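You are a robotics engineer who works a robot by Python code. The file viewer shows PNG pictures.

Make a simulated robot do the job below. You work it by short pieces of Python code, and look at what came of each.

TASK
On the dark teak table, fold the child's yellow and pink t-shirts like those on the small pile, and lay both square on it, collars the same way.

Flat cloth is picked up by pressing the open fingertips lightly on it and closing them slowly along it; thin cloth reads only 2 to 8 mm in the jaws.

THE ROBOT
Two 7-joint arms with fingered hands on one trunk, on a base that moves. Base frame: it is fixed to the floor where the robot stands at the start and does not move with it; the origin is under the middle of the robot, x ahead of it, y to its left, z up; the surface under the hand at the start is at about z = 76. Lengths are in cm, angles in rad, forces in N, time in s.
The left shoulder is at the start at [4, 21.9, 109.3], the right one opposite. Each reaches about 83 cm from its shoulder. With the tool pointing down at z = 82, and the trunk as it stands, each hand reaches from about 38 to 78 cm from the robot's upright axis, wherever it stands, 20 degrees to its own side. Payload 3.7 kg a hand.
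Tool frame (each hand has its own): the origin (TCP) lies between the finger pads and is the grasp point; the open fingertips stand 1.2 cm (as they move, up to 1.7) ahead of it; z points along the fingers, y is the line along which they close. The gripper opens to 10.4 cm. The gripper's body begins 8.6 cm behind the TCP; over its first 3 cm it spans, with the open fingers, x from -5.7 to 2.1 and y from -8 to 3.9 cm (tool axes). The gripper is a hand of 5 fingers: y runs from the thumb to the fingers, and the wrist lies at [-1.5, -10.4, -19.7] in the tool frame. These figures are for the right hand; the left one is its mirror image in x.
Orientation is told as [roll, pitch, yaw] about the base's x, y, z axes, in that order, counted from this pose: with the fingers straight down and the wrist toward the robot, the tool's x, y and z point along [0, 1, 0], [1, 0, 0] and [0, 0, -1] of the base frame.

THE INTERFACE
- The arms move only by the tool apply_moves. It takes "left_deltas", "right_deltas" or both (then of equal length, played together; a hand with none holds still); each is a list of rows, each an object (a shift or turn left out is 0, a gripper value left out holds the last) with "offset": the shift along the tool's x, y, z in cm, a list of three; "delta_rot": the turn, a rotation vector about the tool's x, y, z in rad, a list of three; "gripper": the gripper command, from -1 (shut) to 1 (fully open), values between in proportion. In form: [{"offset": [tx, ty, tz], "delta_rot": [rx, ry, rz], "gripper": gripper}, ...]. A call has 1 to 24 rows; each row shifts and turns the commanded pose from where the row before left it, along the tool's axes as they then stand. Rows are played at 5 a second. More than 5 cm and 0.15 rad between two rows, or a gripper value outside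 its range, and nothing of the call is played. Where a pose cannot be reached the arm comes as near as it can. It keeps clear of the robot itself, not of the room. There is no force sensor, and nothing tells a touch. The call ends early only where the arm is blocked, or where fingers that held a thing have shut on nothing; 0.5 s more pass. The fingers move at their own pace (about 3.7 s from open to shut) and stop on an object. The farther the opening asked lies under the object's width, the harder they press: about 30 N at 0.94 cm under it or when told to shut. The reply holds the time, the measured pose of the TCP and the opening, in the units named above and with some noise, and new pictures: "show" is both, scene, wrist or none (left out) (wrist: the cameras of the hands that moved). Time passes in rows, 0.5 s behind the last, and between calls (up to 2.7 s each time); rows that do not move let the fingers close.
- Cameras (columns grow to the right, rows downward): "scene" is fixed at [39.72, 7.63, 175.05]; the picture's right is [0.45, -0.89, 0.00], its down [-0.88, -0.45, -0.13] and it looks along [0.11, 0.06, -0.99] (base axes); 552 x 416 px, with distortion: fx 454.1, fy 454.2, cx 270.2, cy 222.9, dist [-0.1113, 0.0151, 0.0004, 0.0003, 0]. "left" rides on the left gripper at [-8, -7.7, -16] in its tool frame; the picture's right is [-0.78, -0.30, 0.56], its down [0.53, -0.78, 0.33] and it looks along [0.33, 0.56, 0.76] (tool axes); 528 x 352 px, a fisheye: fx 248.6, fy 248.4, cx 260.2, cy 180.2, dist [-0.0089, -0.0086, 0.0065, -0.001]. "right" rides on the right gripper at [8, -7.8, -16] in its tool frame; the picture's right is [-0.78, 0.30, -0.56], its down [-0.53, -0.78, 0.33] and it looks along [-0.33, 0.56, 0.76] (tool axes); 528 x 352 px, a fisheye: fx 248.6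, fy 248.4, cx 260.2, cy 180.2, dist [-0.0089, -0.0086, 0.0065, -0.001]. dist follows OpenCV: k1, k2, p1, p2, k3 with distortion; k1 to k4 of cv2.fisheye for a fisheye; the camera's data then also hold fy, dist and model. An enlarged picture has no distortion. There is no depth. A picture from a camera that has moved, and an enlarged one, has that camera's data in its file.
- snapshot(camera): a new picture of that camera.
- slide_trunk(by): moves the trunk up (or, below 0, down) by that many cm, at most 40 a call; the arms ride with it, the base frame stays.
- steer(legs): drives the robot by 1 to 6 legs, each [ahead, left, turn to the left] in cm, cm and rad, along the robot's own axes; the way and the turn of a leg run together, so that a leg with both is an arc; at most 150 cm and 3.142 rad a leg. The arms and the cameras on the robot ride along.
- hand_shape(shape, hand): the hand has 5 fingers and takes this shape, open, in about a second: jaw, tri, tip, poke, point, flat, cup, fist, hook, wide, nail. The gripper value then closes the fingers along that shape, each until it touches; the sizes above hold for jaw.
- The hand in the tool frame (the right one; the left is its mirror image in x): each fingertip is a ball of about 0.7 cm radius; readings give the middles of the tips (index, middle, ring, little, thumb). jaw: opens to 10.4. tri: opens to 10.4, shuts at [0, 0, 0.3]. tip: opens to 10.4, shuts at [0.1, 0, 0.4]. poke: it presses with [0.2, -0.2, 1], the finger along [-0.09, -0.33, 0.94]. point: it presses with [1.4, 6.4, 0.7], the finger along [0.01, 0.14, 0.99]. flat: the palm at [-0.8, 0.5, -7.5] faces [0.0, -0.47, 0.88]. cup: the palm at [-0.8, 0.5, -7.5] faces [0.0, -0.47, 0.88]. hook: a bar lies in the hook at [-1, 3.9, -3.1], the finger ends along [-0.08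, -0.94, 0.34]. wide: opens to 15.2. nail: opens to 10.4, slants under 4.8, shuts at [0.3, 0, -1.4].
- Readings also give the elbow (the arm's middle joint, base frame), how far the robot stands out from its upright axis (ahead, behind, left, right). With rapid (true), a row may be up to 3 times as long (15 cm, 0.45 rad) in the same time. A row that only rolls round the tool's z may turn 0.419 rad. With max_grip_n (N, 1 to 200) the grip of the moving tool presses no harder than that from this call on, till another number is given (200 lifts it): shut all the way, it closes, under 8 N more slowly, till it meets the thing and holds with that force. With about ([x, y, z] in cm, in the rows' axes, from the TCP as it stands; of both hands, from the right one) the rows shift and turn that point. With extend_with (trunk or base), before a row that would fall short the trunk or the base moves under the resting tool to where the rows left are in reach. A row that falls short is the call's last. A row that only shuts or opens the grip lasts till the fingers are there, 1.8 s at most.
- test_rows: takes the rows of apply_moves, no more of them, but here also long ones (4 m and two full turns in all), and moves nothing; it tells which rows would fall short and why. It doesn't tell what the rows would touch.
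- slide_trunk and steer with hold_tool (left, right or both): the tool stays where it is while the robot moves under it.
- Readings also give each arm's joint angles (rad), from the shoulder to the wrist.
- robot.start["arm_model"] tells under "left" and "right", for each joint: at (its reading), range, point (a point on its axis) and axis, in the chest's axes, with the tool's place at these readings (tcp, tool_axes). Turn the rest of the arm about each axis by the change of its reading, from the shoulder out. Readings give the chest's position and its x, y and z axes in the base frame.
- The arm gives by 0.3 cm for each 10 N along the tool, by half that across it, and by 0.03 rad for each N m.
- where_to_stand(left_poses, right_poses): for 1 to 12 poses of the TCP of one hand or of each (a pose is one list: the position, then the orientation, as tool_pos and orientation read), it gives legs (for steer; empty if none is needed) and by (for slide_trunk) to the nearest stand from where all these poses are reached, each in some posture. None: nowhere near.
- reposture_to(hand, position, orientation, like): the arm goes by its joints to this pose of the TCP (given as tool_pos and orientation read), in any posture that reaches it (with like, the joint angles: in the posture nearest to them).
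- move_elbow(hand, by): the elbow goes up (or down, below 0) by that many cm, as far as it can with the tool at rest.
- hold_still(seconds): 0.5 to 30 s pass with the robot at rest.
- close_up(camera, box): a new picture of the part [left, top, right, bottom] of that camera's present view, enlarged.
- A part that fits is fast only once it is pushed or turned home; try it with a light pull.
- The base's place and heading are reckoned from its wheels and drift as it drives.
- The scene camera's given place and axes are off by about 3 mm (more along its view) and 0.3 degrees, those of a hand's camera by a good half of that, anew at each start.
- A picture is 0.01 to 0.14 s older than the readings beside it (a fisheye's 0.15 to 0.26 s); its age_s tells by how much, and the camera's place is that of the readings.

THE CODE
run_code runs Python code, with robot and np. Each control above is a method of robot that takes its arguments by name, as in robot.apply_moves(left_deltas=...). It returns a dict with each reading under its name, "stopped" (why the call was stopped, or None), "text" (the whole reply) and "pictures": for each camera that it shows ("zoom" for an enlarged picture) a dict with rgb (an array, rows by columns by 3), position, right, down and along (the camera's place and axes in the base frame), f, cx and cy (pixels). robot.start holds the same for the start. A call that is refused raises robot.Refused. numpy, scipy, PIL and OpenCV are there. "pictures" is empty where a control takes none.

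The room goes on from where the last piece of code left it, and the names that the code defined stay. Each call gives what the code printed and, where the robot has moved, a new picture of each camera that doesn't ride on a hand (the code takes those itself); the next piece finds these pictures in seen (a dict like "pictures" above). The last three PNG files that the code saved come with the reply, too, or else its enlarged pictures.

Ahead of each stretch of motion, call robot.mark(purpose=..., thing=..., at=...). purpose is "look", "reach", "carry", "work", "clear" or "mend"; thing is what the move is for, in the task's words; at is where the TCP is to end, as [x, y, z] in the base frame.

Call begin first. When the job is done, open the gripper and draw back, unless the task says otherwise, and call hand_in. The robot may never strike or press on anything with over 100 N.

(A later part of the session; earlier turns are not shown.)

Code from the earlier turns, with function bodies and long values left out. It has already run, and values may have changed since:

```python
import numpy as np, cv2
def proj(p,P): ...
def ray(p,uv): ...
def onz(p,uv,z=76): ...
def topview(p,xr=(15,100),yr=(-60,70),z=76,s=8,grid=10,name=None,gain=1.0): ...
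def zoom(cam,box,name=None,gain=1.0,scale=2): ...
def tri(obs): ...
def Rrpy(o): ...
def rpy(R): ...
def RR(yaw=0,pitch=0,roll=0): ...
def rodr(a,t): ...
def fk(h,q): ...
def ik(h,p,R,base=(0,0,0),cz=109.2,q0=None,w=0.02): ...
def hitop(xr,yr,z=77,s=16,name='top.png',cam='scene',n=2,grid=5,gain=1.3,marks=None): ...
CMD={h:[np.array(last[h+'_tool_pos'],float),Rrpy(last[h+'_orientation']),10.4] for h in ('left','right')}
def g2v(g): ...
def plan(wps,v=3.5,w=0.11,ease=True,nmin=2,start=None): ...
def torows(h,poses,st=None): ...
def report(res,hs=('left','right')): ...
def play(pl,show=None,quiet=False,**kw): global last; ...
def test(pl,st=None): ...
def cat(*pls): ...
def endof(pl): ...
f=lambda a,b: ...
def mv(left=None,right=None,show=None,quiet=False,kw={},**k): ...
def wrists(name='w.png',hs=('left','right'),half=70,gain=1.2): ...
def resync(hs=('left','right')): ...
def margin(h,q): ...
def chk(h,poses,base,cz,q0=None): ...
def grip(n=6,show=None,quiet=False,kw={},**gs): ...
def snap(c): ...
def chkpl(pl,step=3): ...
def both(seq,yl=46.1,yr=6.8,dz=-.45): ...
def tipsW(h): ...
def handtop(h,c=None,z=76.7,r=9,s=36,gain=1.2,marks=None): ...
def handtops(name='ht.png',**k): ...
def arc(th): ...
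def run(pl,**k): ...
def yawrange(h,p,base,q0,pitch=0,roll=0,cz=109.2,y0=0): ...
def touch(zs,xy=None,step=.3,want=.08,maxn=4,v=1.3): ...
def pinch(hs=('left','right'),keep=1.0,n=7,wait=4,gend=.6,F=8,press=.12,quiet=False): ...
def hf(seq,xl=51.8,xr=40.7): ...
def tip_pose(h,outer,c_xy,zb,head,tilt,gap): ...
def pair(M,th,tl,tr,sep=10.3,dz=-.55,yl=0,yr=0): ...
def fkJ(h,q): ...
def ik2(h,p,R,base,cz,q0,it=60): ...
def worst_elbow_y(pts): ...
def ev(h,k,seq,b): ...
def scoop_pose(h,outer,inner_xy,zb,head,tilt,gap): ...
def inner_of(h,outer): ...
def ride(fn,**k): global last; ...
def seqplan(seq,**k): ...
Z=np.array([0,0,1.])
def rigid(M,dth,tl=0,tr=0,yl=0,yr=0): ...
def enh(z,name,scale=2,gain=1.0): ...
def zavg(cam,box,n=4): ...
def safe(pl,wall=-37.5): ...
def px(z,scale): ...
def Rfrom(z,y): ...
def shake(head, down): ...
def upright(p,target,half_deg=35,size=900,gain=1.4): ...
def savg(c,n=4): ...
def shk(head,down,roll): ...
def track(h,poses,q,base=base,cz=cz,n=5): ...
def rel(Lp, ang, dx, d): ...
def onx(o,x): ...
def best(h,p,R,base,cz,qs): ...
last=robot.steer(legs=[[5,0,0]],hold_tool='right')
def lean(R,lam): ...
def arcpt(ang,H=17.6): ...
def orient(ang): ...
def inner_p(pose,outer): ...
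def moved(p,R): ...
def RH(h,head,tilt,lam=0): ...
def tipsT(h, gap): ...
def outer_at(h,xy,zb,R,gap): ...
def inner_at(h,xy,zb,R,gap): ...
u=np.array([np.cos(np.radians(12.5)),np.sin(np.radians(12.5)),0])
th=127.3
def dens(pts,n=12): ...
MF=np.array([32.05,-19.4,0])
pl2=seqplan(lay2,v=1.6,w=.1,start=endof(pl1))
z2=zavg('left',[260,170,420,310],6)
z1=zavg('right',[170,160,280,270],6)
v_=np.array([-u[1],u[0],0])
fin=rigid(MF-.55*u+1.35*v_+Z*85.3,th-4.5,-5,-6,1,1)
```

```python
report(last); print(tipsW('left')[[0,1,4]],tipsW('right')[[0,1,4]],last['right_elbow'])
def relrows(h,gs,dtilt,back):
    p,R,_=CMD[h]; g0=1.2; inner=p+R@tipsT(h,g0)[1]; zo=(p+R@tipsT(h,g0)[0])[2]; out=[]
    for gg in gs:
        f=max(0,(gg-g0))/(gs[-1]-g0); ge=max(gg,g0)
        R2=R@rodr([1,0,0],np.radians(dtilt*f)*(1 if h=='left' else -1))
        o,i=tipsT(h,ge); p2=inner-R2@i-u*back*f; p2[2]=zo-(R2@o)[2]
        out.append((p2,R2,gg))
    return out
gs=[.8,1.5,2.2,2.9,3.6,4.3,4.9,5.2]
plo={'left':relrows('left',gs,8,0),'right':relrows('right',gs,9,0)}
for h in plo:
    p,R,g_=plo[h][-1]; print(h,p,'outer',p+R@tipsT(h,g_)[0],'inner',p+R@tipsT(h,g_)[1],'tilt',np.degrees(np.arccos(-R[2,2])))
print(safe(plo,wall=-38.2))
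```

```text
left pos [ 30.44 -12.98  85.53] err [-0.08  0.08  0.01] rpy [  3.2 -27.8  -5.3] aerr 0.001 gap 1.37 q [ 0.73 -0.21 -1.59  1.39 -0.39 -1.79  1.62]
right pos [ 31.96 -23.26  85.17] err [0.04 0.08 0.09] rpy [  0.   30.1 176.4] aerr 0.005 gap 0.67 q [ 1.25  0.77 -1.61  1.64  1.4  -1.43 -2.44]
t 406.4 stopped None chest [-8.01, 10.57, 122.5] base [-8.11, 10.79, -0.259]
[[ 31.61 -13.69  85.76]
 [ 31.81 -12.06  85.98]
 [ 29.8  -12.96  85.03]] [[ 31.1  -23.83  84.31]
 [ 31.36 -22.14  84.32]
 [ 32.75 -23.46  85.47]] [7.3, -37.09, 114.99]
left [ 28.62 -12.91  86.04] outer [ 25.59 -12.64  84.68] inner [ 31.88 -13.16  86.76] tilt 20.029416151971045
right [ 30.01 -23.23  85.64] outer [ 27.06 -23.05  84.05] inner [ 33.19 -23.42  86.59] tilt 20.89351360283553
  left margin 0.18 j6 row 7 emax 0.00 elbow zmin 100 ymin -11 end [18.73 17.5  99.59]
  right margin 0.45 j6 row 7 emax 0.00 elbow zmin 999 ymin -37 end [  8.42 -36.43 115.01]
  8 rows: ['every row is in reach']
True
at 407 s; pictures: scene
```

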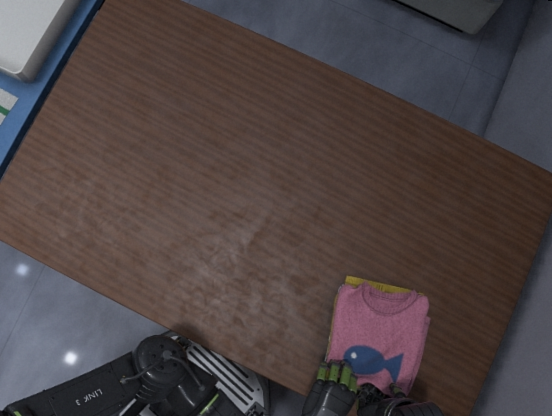

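```python
robot.mark(purpose='clear',thing='folded pink t-shirt on the pile',at=list(map(float,plo['left'][-1][0])))
play(plo)
print(last['right_elbow'],tipsW('left')[[0,4]],tipsW('right')[[0,4]])
wrists('w.png',half=90,gain=1.5)
hitop((22,56),(-33,1),84,28,'a.png',grid=2);
```

```text
left pos [ 28.57 -12.82  85.99] err [-0.05  0.09 -0.05] rpy [  3.2 -19.6  -4.8] aerr 0.005 gap 5.07 q [ 0.71 -0.21 -1.51  1.46 -0.3  -1.83  1.54]
right pos [ 30.07 -23.15  85.71] err [0.06 0.08 0.07] rpy [  0.2  20.9 176.5] aerr 0.001 gap 5.05 q [ 1.27  0.73 -1.6   1.57  1.51 -1.56 -2.48]
t 408.9 stopped None chest [-8.0, 10.58, 122.5] base [-8.11, 10.79, -0.259]
[8.4, -36.3, 115.2] [[ 31.63 -13.69  86.59]
 [ 25.48 -12.52  84.61]] [[ 27.09 -23.52  84.18]
 [ 33.34 -23.38  86.68]]
at 409 s; pictures: scene, w.png, a.png
```

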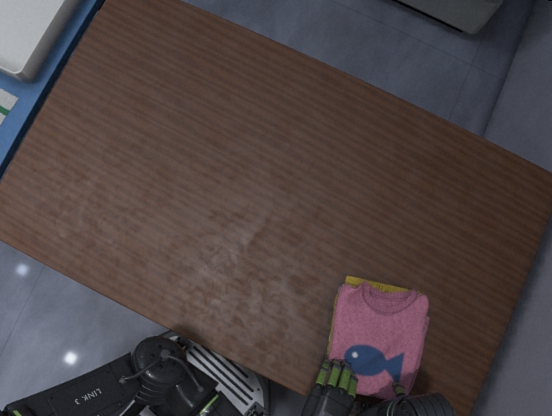

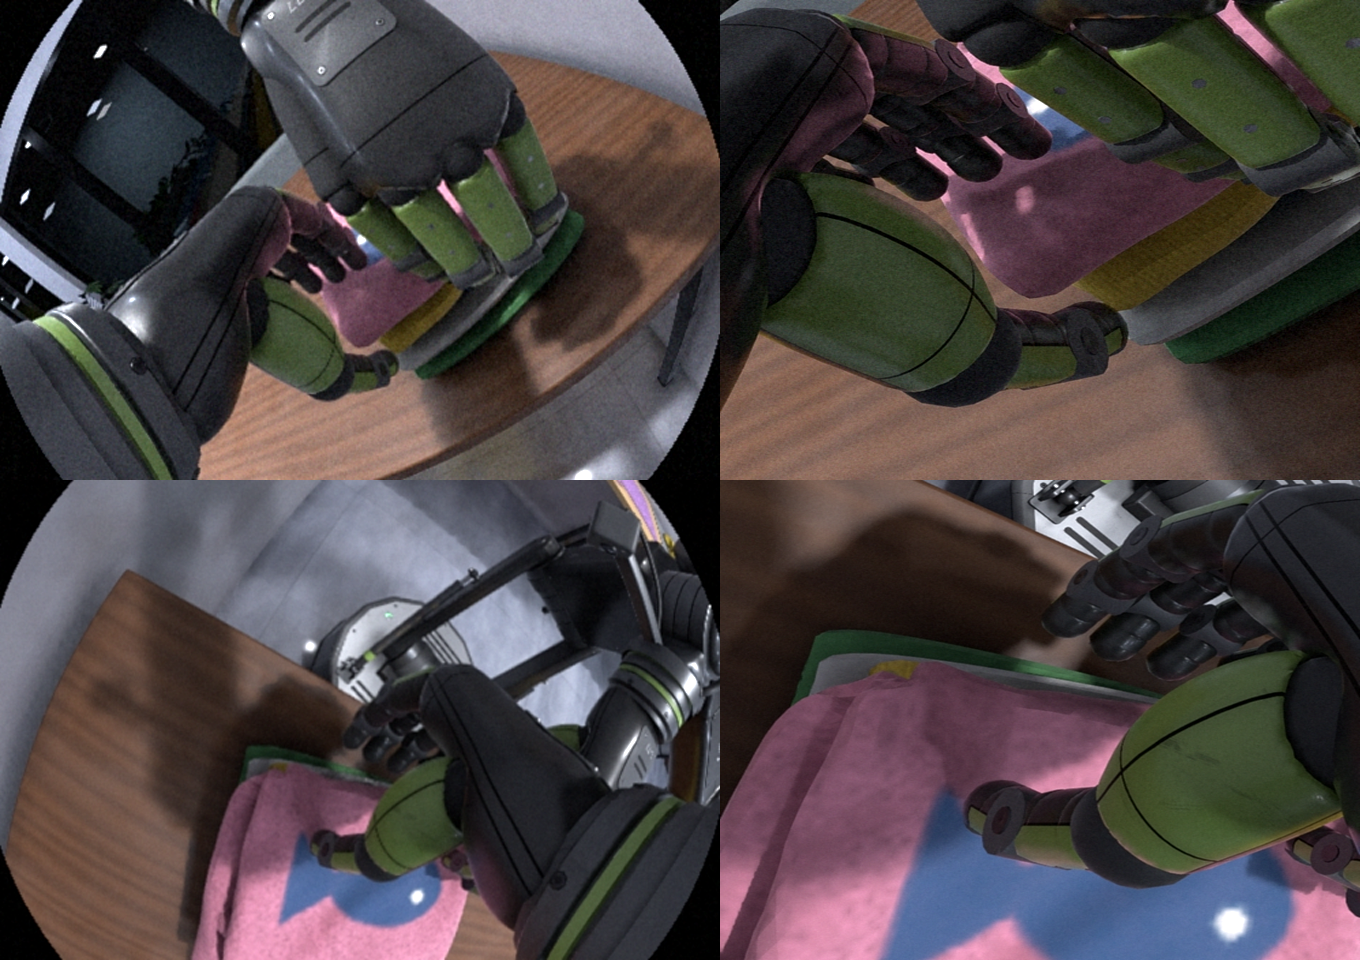

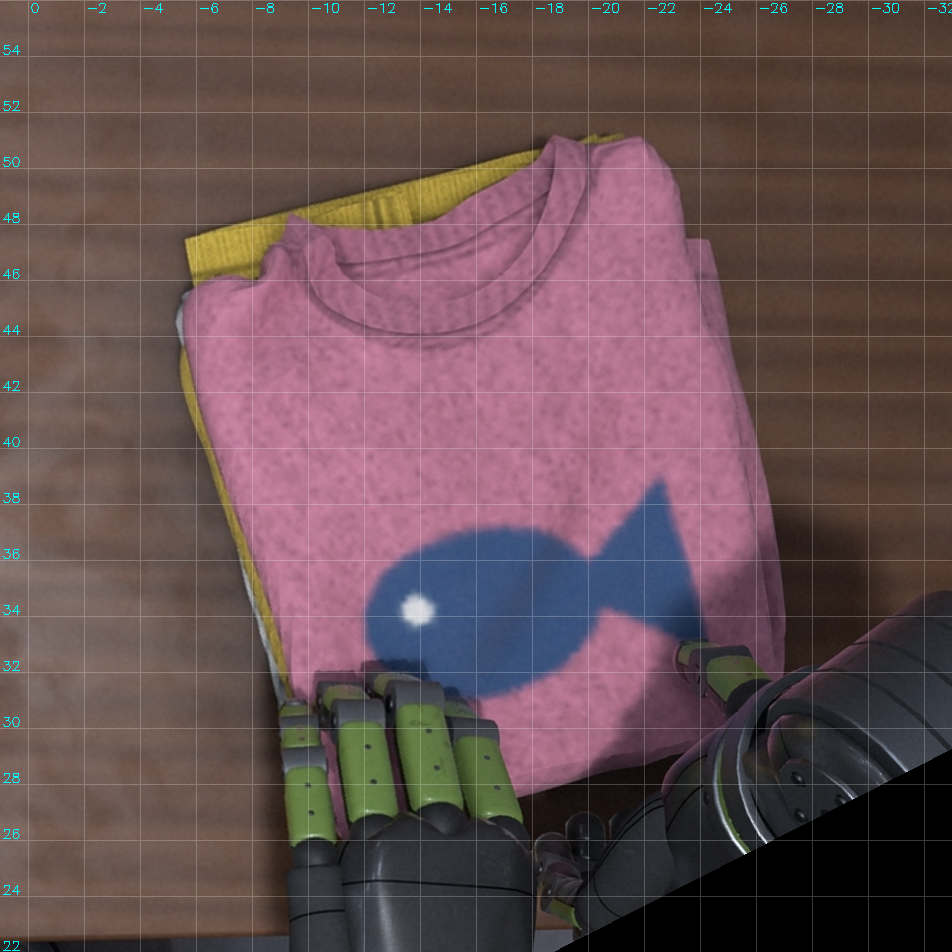

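```python
pL,RL,_=CMD['left']; pR,RRt,_=CMD['right']
def ret(dl,dr,Rl=None,Rr=None):
    return plan({'left':[(pL+[-0.3,0,4],None,6.0),(pL+dl,Rl,10.4)],'right':[(pR+[-0.3,0,4],None,6.0),(pR+dr,Rr,10.4)]},v=2.5)
for dl,dr,Rl,Rr in [([-4,8,12],[-2,5,12],None,None),([-2,12,12],[0,8,12],None,None),([-4,10,12],[-4,6,12],RR(0,-30,0),None),([0,0,9],[0,0,9],None,None),([0,6,10],[1,4,10],None,None)]:
    pl=ret(np.array(dl),np.array(dr),Rl,Rr); print(dl,dr,safe(pl))
hitop((18,56),(-36,2),85,26,'a.png',grid=2)
```

```text
left margin 0.05 j6 row 4 emax 0.00 elbow zmin 97 ymin -11 end [ 8.14 19.08 93.85]
  right margin 0.25 j6 row 7 emax 0.00 elbow zmin 999 ymin -38 end [  9.29 -36.75 119.74]
  8 rows: ["left hand would fall short: row 5, 6, 7, 8 (row 5: the arm would meet the robot's body; short by 0.3 cm and 0.0 rad; the last pose is in reach with the trunk moved by -5.0 cm; with extend_with the robot looks for a place from which the rows are in reach)"]
[-4, 8, 12] [-2, 5, 12] False
  left margin 0.05 j6 row 4 emax 0.00 elbow zmin 96 ymin -11 end [ 9.51 22.36 93.07]
  right margin 0.25 j6 row 8 emax 0.00 elbow zmin 999 ymin -37 end [ 11.96 -34.44 119.59]
  9 rows: ["left hand would fall short: row 7 (row 7: the arm would meet the robot's body; short by 2.0 cm and 0.0 rad; the last pose is in reach with the trunk moved by -5.0 cm; with extend_with the robot looks for a place from which the rows are in reach)"]
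[-2, 12, 12] [0, 8, 12] False
  left margin 0.05 j6 row 2 emax 0.00 elbow zmin 96 ymin -11 end [ 9.49 22.33 93.08]
  right margin 0.26 j6 row 7 emax 0.00 elbow zmin 999 ymin -38 end [  8.7  -37.17 119.65]
  8 rows: ["left hand would fall short: row 5, 6, 7, 8 (row 5: the arm would meet the robot's body; short by 0.3 cm and 0.0 rad; the last pose is in reach with the trunk moved by -15.0 cm; with extend_with the robot looks for a place from which the rows are in reach)"]
[-4, 10, 12] [-4, 6, 12] False
  left margin 0.05 j6 row 4 emax 0.00 elbow zmin 100 ymin -11 end [17.45 15.85 99.66]
  right margin 0.28 j6 row 4 emax 0.00 elbow zmin 999 ymin -37 end [  8.1  -37.5  118.82]
  5 rows: ['every row is in reach']
[0, 0, 9] [0, 0, 9] True
  left margin 0.05 j6 row 2 emax 0.00 elbow zmin 96 ymin -11 end [14.43 19.87 95.79]
  right margin 0.27 j6 row 5 emax 0.00 elbow zmin 999 ymin -37 end [ 10.54 -35.64 118.96]
  6 rows: ['every row is in reach']
[0, 6, 10] [1, 4, 10] True
at 409 s; pictures: scene, a.png
```

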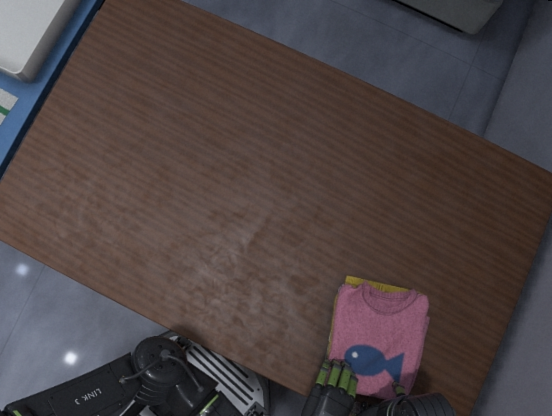

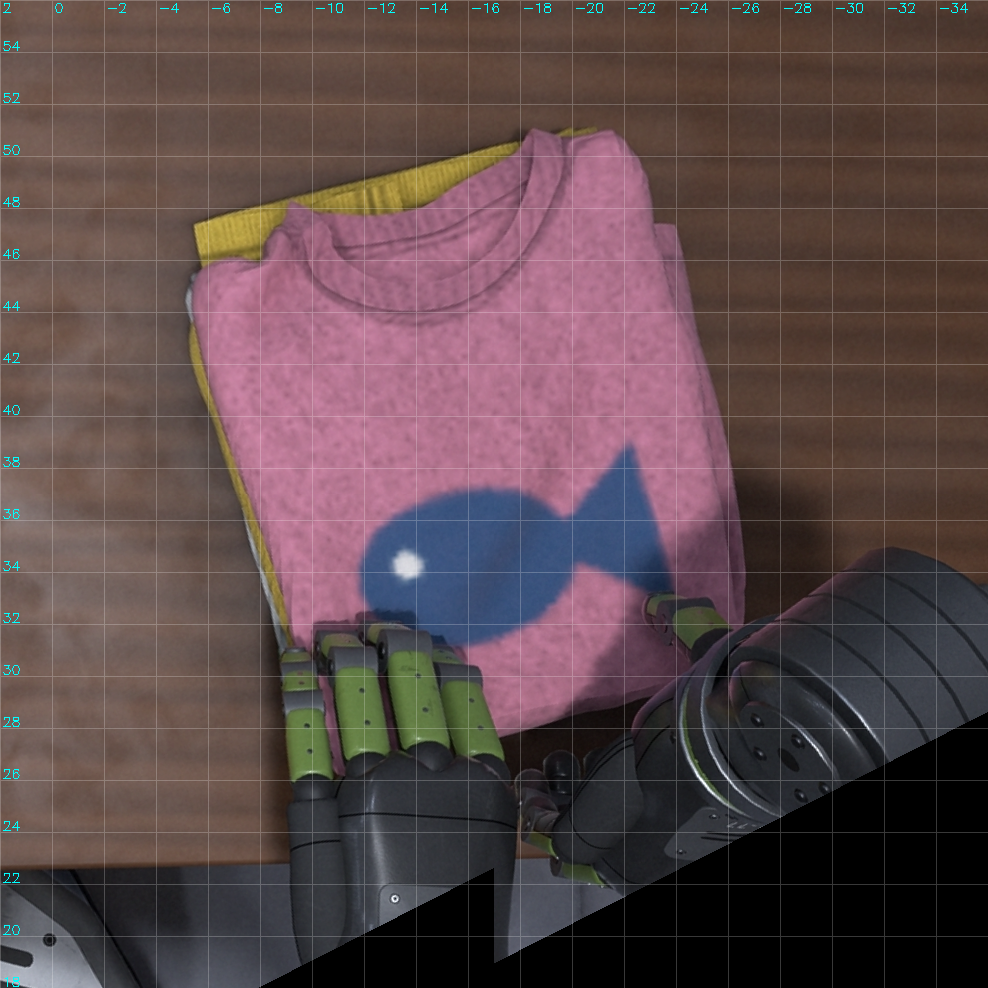

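```python
pl=plan({'left':[(pL+[0,0.3,4],RR(-4,-23,2),6.0),(pL+[0,6,10.5],RR(0,-30,0),10.4)],'right':[(pR+[0,0,4],None,6.0),(pR+[1,4,10.5],None,10.4)]},v=2.0)
ok=safe(pl); print(ok)
if not ok:
    pl=plan({'left':[(pL+[0,0.3,4],None,6.0),(pL+[0,6,10],None,10.4)],'right':[(pR+[0,0,4],None,6.0),(pR+[1,4,10],None,10.4)]},v=2.0)
robot.mark(purpose='clear',thing='pink t-shirt',at=[float(v) for v in pl['right'][-1][0]])
run(pl)
print(last['right_elbow'],last['left_elbow'],last['stands out'])
hitop((18,56),(-36,2),85,26,'a.png',grid=2)
```

```text
left margin 0.05 j6 row 3 emax 0.00 elbow zmin 96 ymin -11 end [14.9  20.56 95.76]
  right margin 0.26 j6 row 7 emax 0.00 elbow zmin 999 ymin -37 end [ 10.55 -35.66 119.18]
  8 rows: ['every row is in reach']
True
  left margin 0.05 j6 row 3 emax 0.00 elbow zmin 96 ymin -11 end [14.9  20.56 95.76]
  right margin 0.26 j6 row 7 emax 0.00 elbow zmin 999 ymin -37 end [ 10.55 -35.66 119.18]
  8 rows: ['every row is in reach']
left pos [28.58 -6.85 96.53] err [-0.04  0.06 -0.01] rpy [  0.  -29.9  -0.2] aerr 0.004 gap 9.77 q [ 0.58 -0.13 -1.35  1.86 -0.7  -2.01  1.22]
right pos [ 31.   -19.11  96.25] err [-0.01  0.12  0.11] rpy [  0.3  21.  176.3] aerr 0.005 gap 9.61 q [ 1.45  0.68 -1.53  1.67  1.67 -1.74 -2.33]
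t 411.4 stopped None chest [-8.02, 10.61, 122.47] base [-8.11, 10.79, -0.259]
[10.51, -35.61, 119.61] [16.62, 20.8, 96.81] [54.0, 30.0, 28.0, 47.0]
at 413 s; pictures: scene, a.png
```

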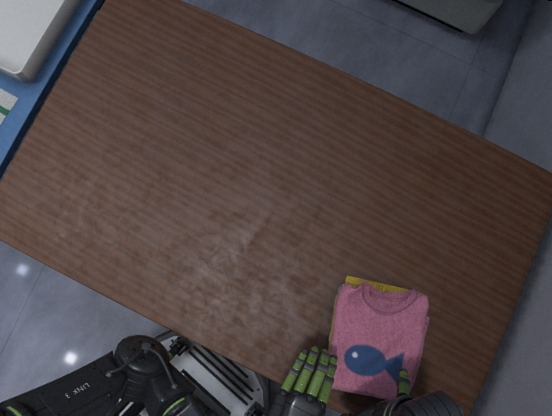

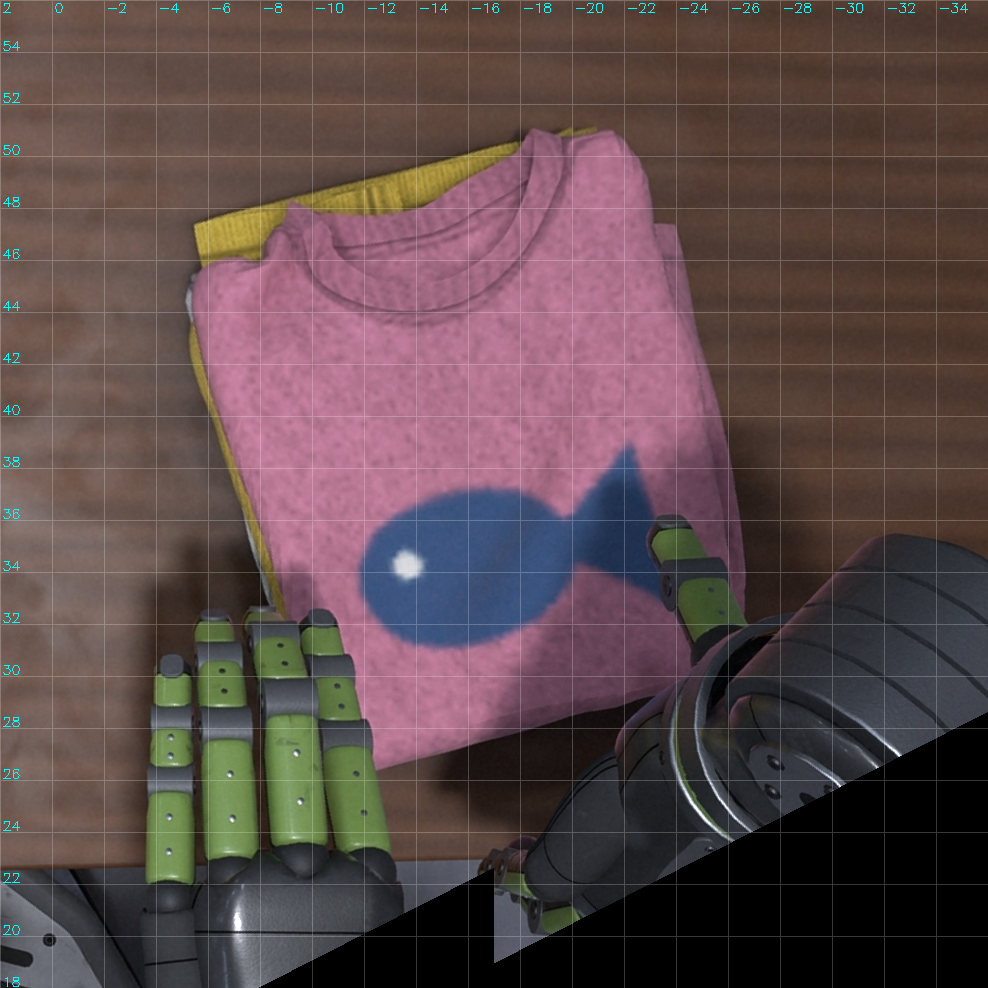

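```python
from PIL import Image
a=robot.snapshot(camera='left')['pictures']['left']['rgb']; b=robot.snapshot(camera='right')['pictures']['right']['rgb']
Image.fromarray(np.vstack([a,b])).resize((1056,1408),Image.LANCZOS).save('w.png')
```

```text
at 416 s; pictures: w.png
```

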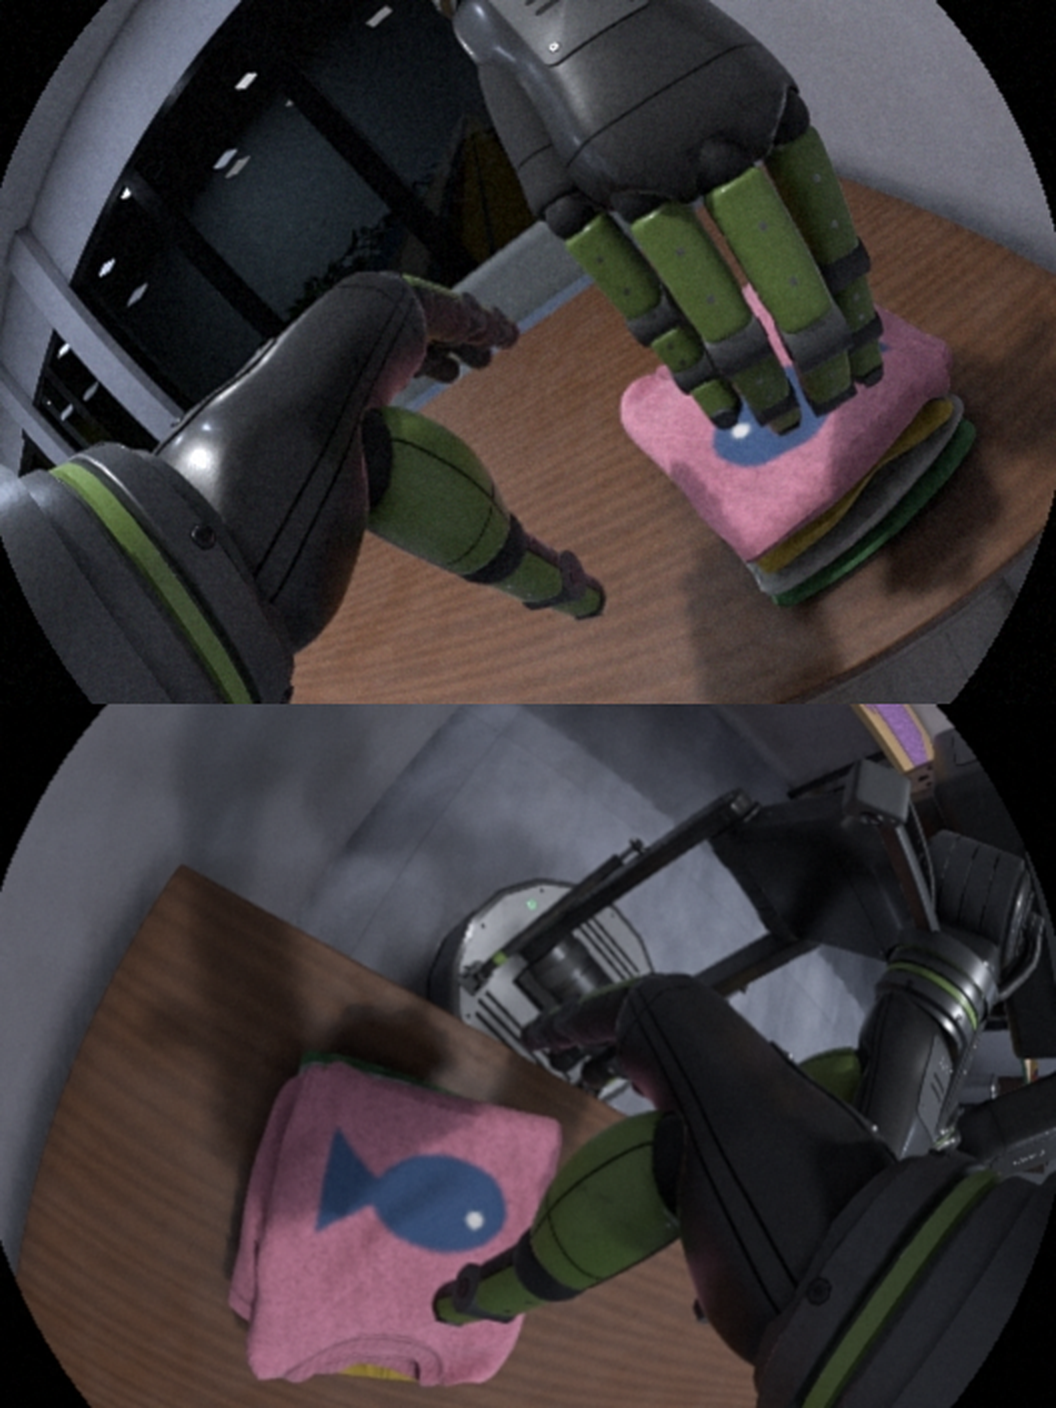

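```python
import cv2
P=robot.snapshot(camera='right')['pictures']['right']
K=np.array([[248.6,0,260.2],[0,248.4,180.2],[0,0,1]]); D=np.array([-0.0089,-0.0086,0.0065,-0.001])
def fl(u_,v_,z=0):
    n=cv2.fisheye.undistortPoints(np.array([[[u_,v_]]],float),K,D)[0,0]
    d=n[0]*np.array(P['right'])+n[1]*np.array(P['down'])+np.array(P['along']); o=np.array(P['position']); return (o+d*(z-o[2])/d[2]).round(1)
for q in [(550,708),(640,760),(720,810),(800,790),(740,740),(860,720),(470,715),(330,870),(930,1130),(1020,1070)]:
    print(q,fl(q[0]/2,(q[1]-704)/2))
im=P['rgb'].astype(float); im=(np.clip(im/160,0,1)**0.7*255).astype(np.uint8)
Image.fromarray(im).resize((1320,880),Image.LANCZOS).save('w.png')
```

```text
(550, 708) [-106.   -29.2    0. ]
(640, 760) [-113.5    6.9   -0. ]
(720, 810) [-124.3   44.9    0. ]
(800, 790) [-192.4   87.5    0. ]
(740, 740) [-180.3   44.     0. ]
(860, 720) [-386.   150.8    0. ]
(470, 715) [-81.3 -47.2   0. ]
(330, 870) [-13.5 -49.3   0. ]
(930, 1130) [-100.  298.    0.]
(1020, 1070) [-379.7  738.1    0. ]
at 418 s; pictures: w.png
```

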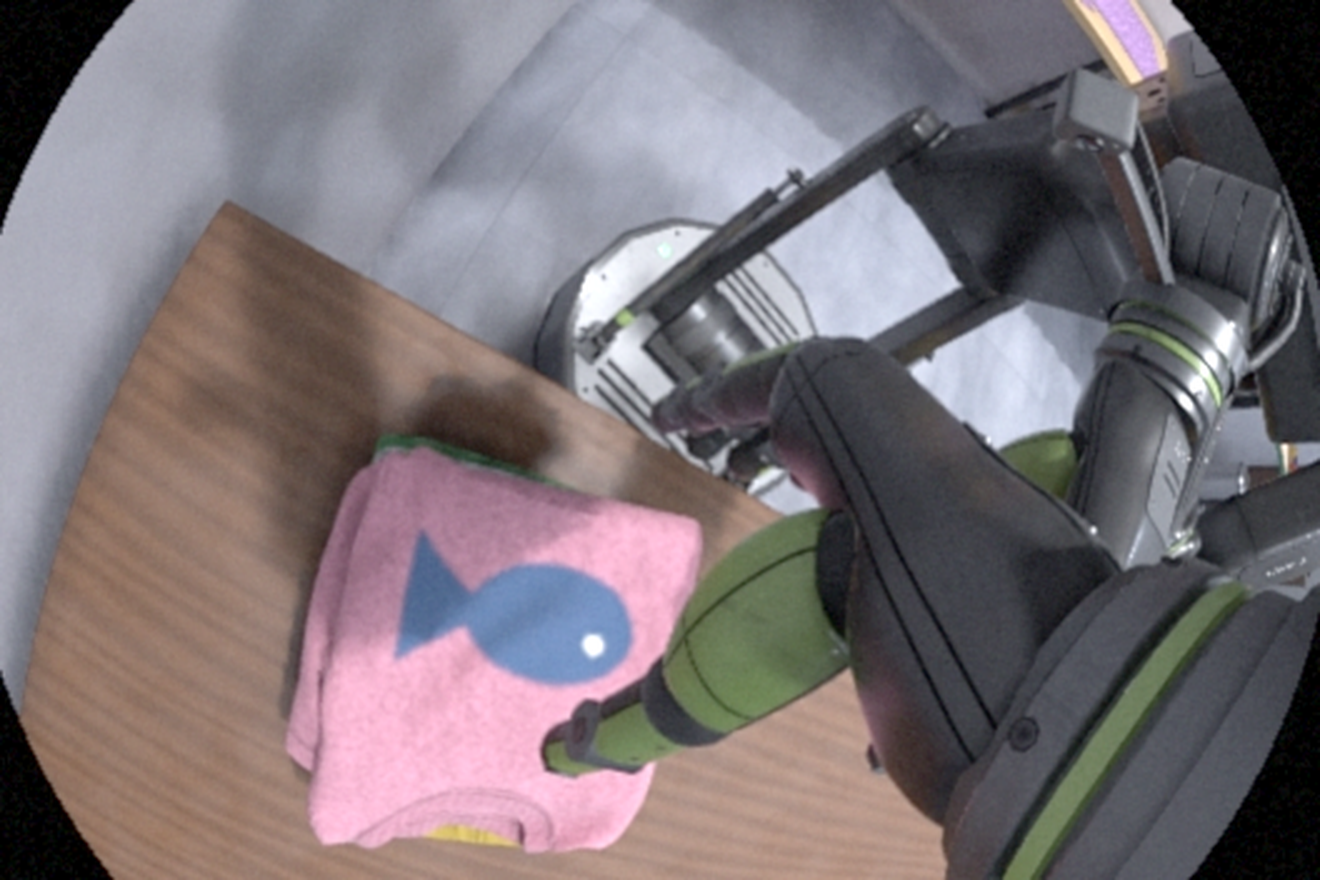

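```python
hd=last['robot x, y, heading'][2]; d=-16*np.array([np.cos(hd),np.sin(hd),0])
robot.mark(purpose='clear',thing='pile of t-shirts',at=[float(v) for v in CMD['right'][0]+d])
r=robot.steer(legs=[[-16,0,0]]); last=r
print(r['stopped'],r['robot x, y, heading'],r['left_tool_pos'],r['right_tool_pos'],r['left_finger_gap'],r['right_finger_gap'])
hitop((18,56),(-36,2),84,26,'a.png',grid=2)
a=robot.snapshot(camera='left')['pictures']['left']['rgb']; b=robot.snapshot(camera='right')['pictures']['right']['rgb']
Image.fromarray(np.vstack([a,b])).resize((1056,1408),Image.LANCZOS).save('w.png')
```

```text
None [-23.65, 14.88, -0.254] [12.96, -2.75, 96.54] [15.45, -15.02, 96.27] 9.77 9.6
at 423 s; pictures: scene, a.png, w.png
```

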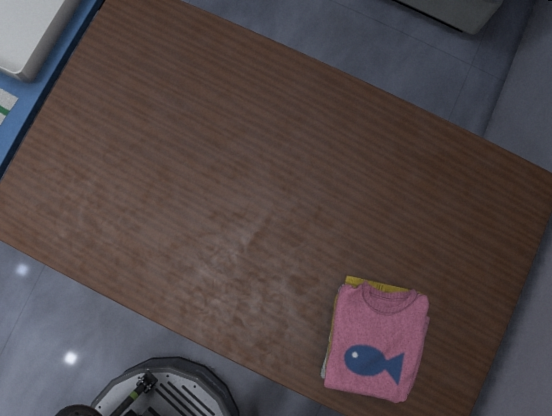

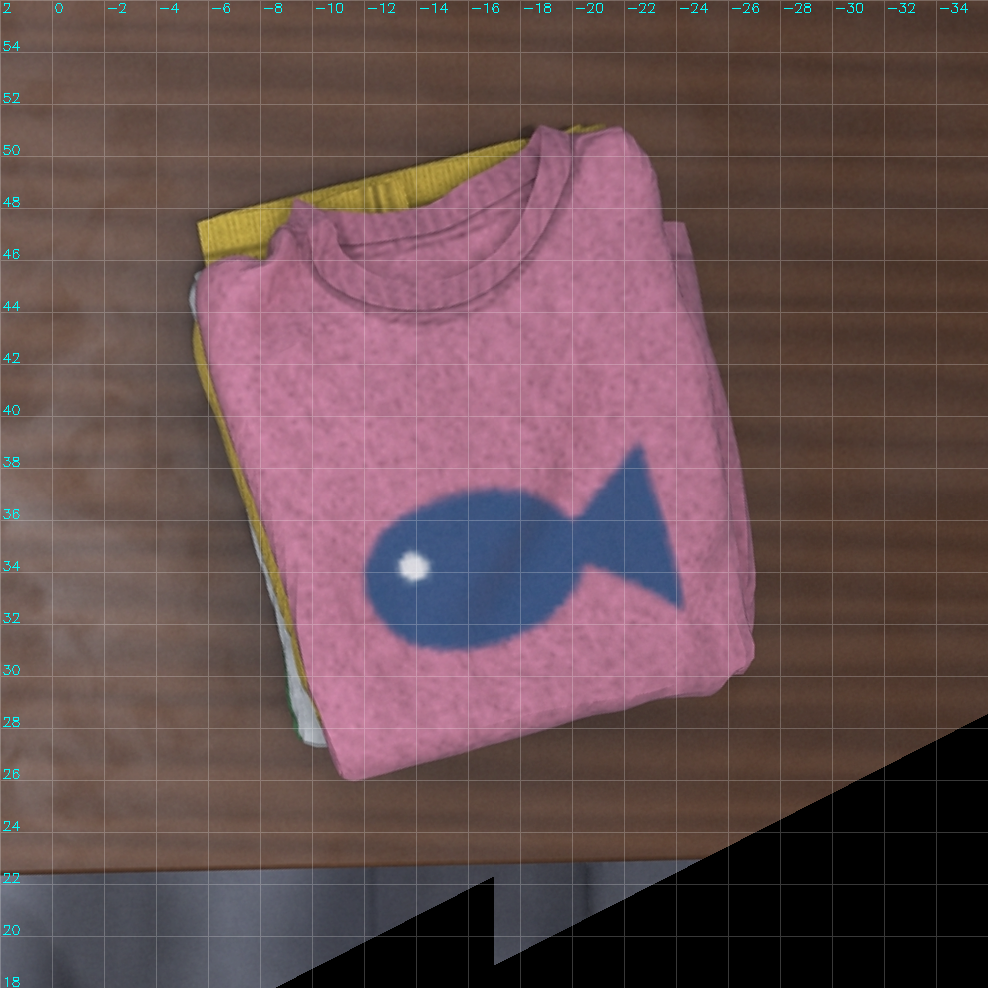

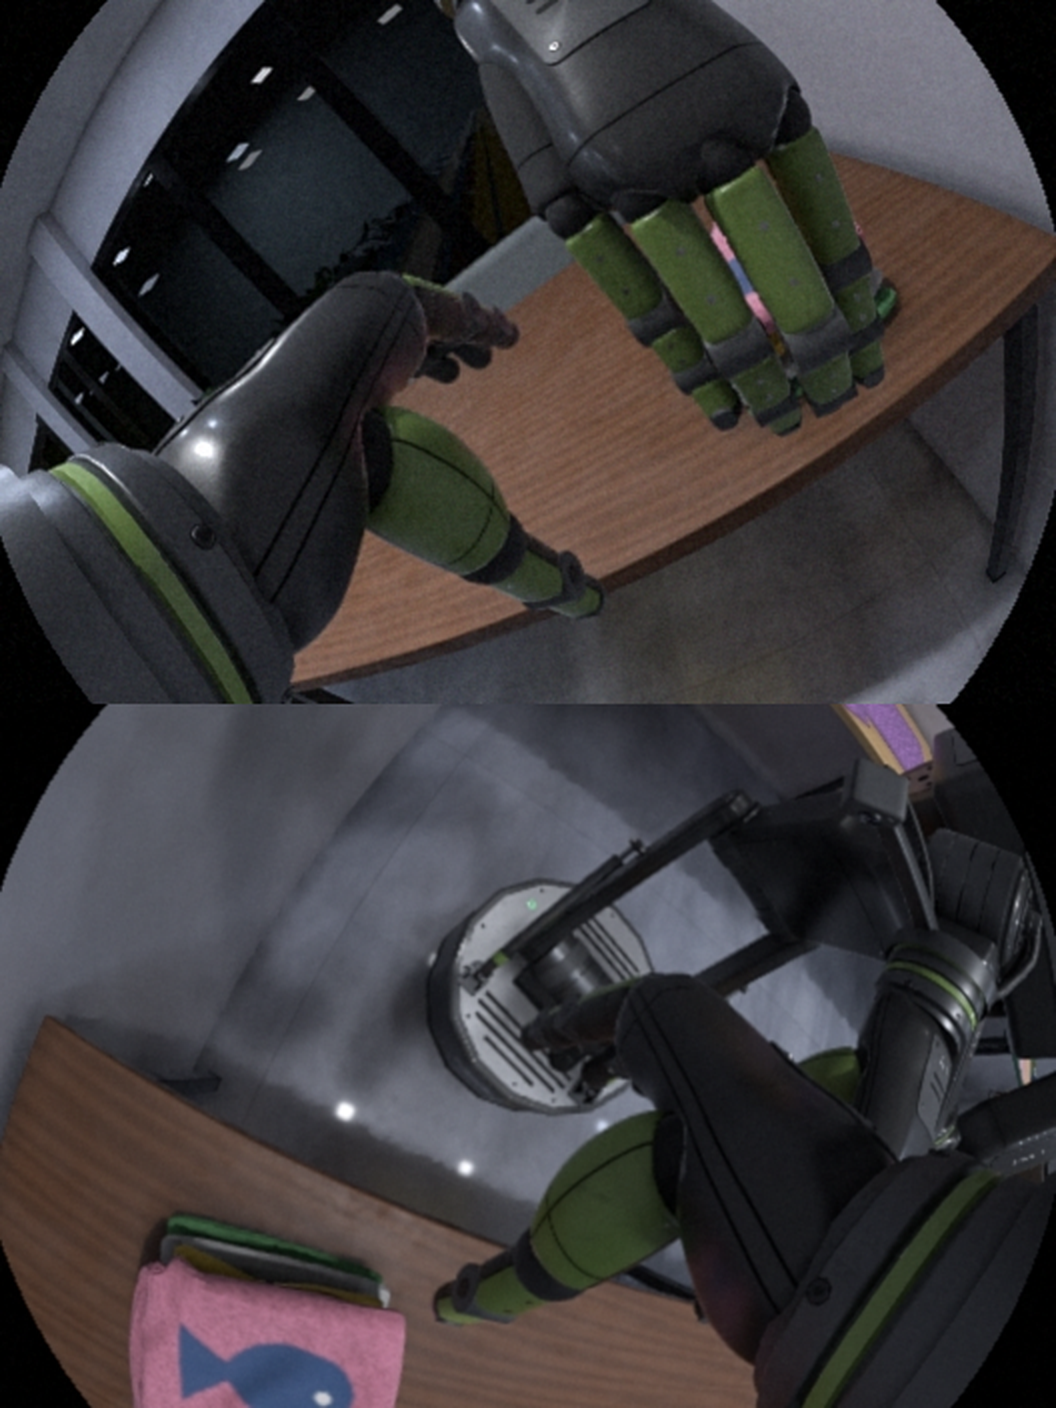

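Request:
hand_in()

```text
Handed in.
```

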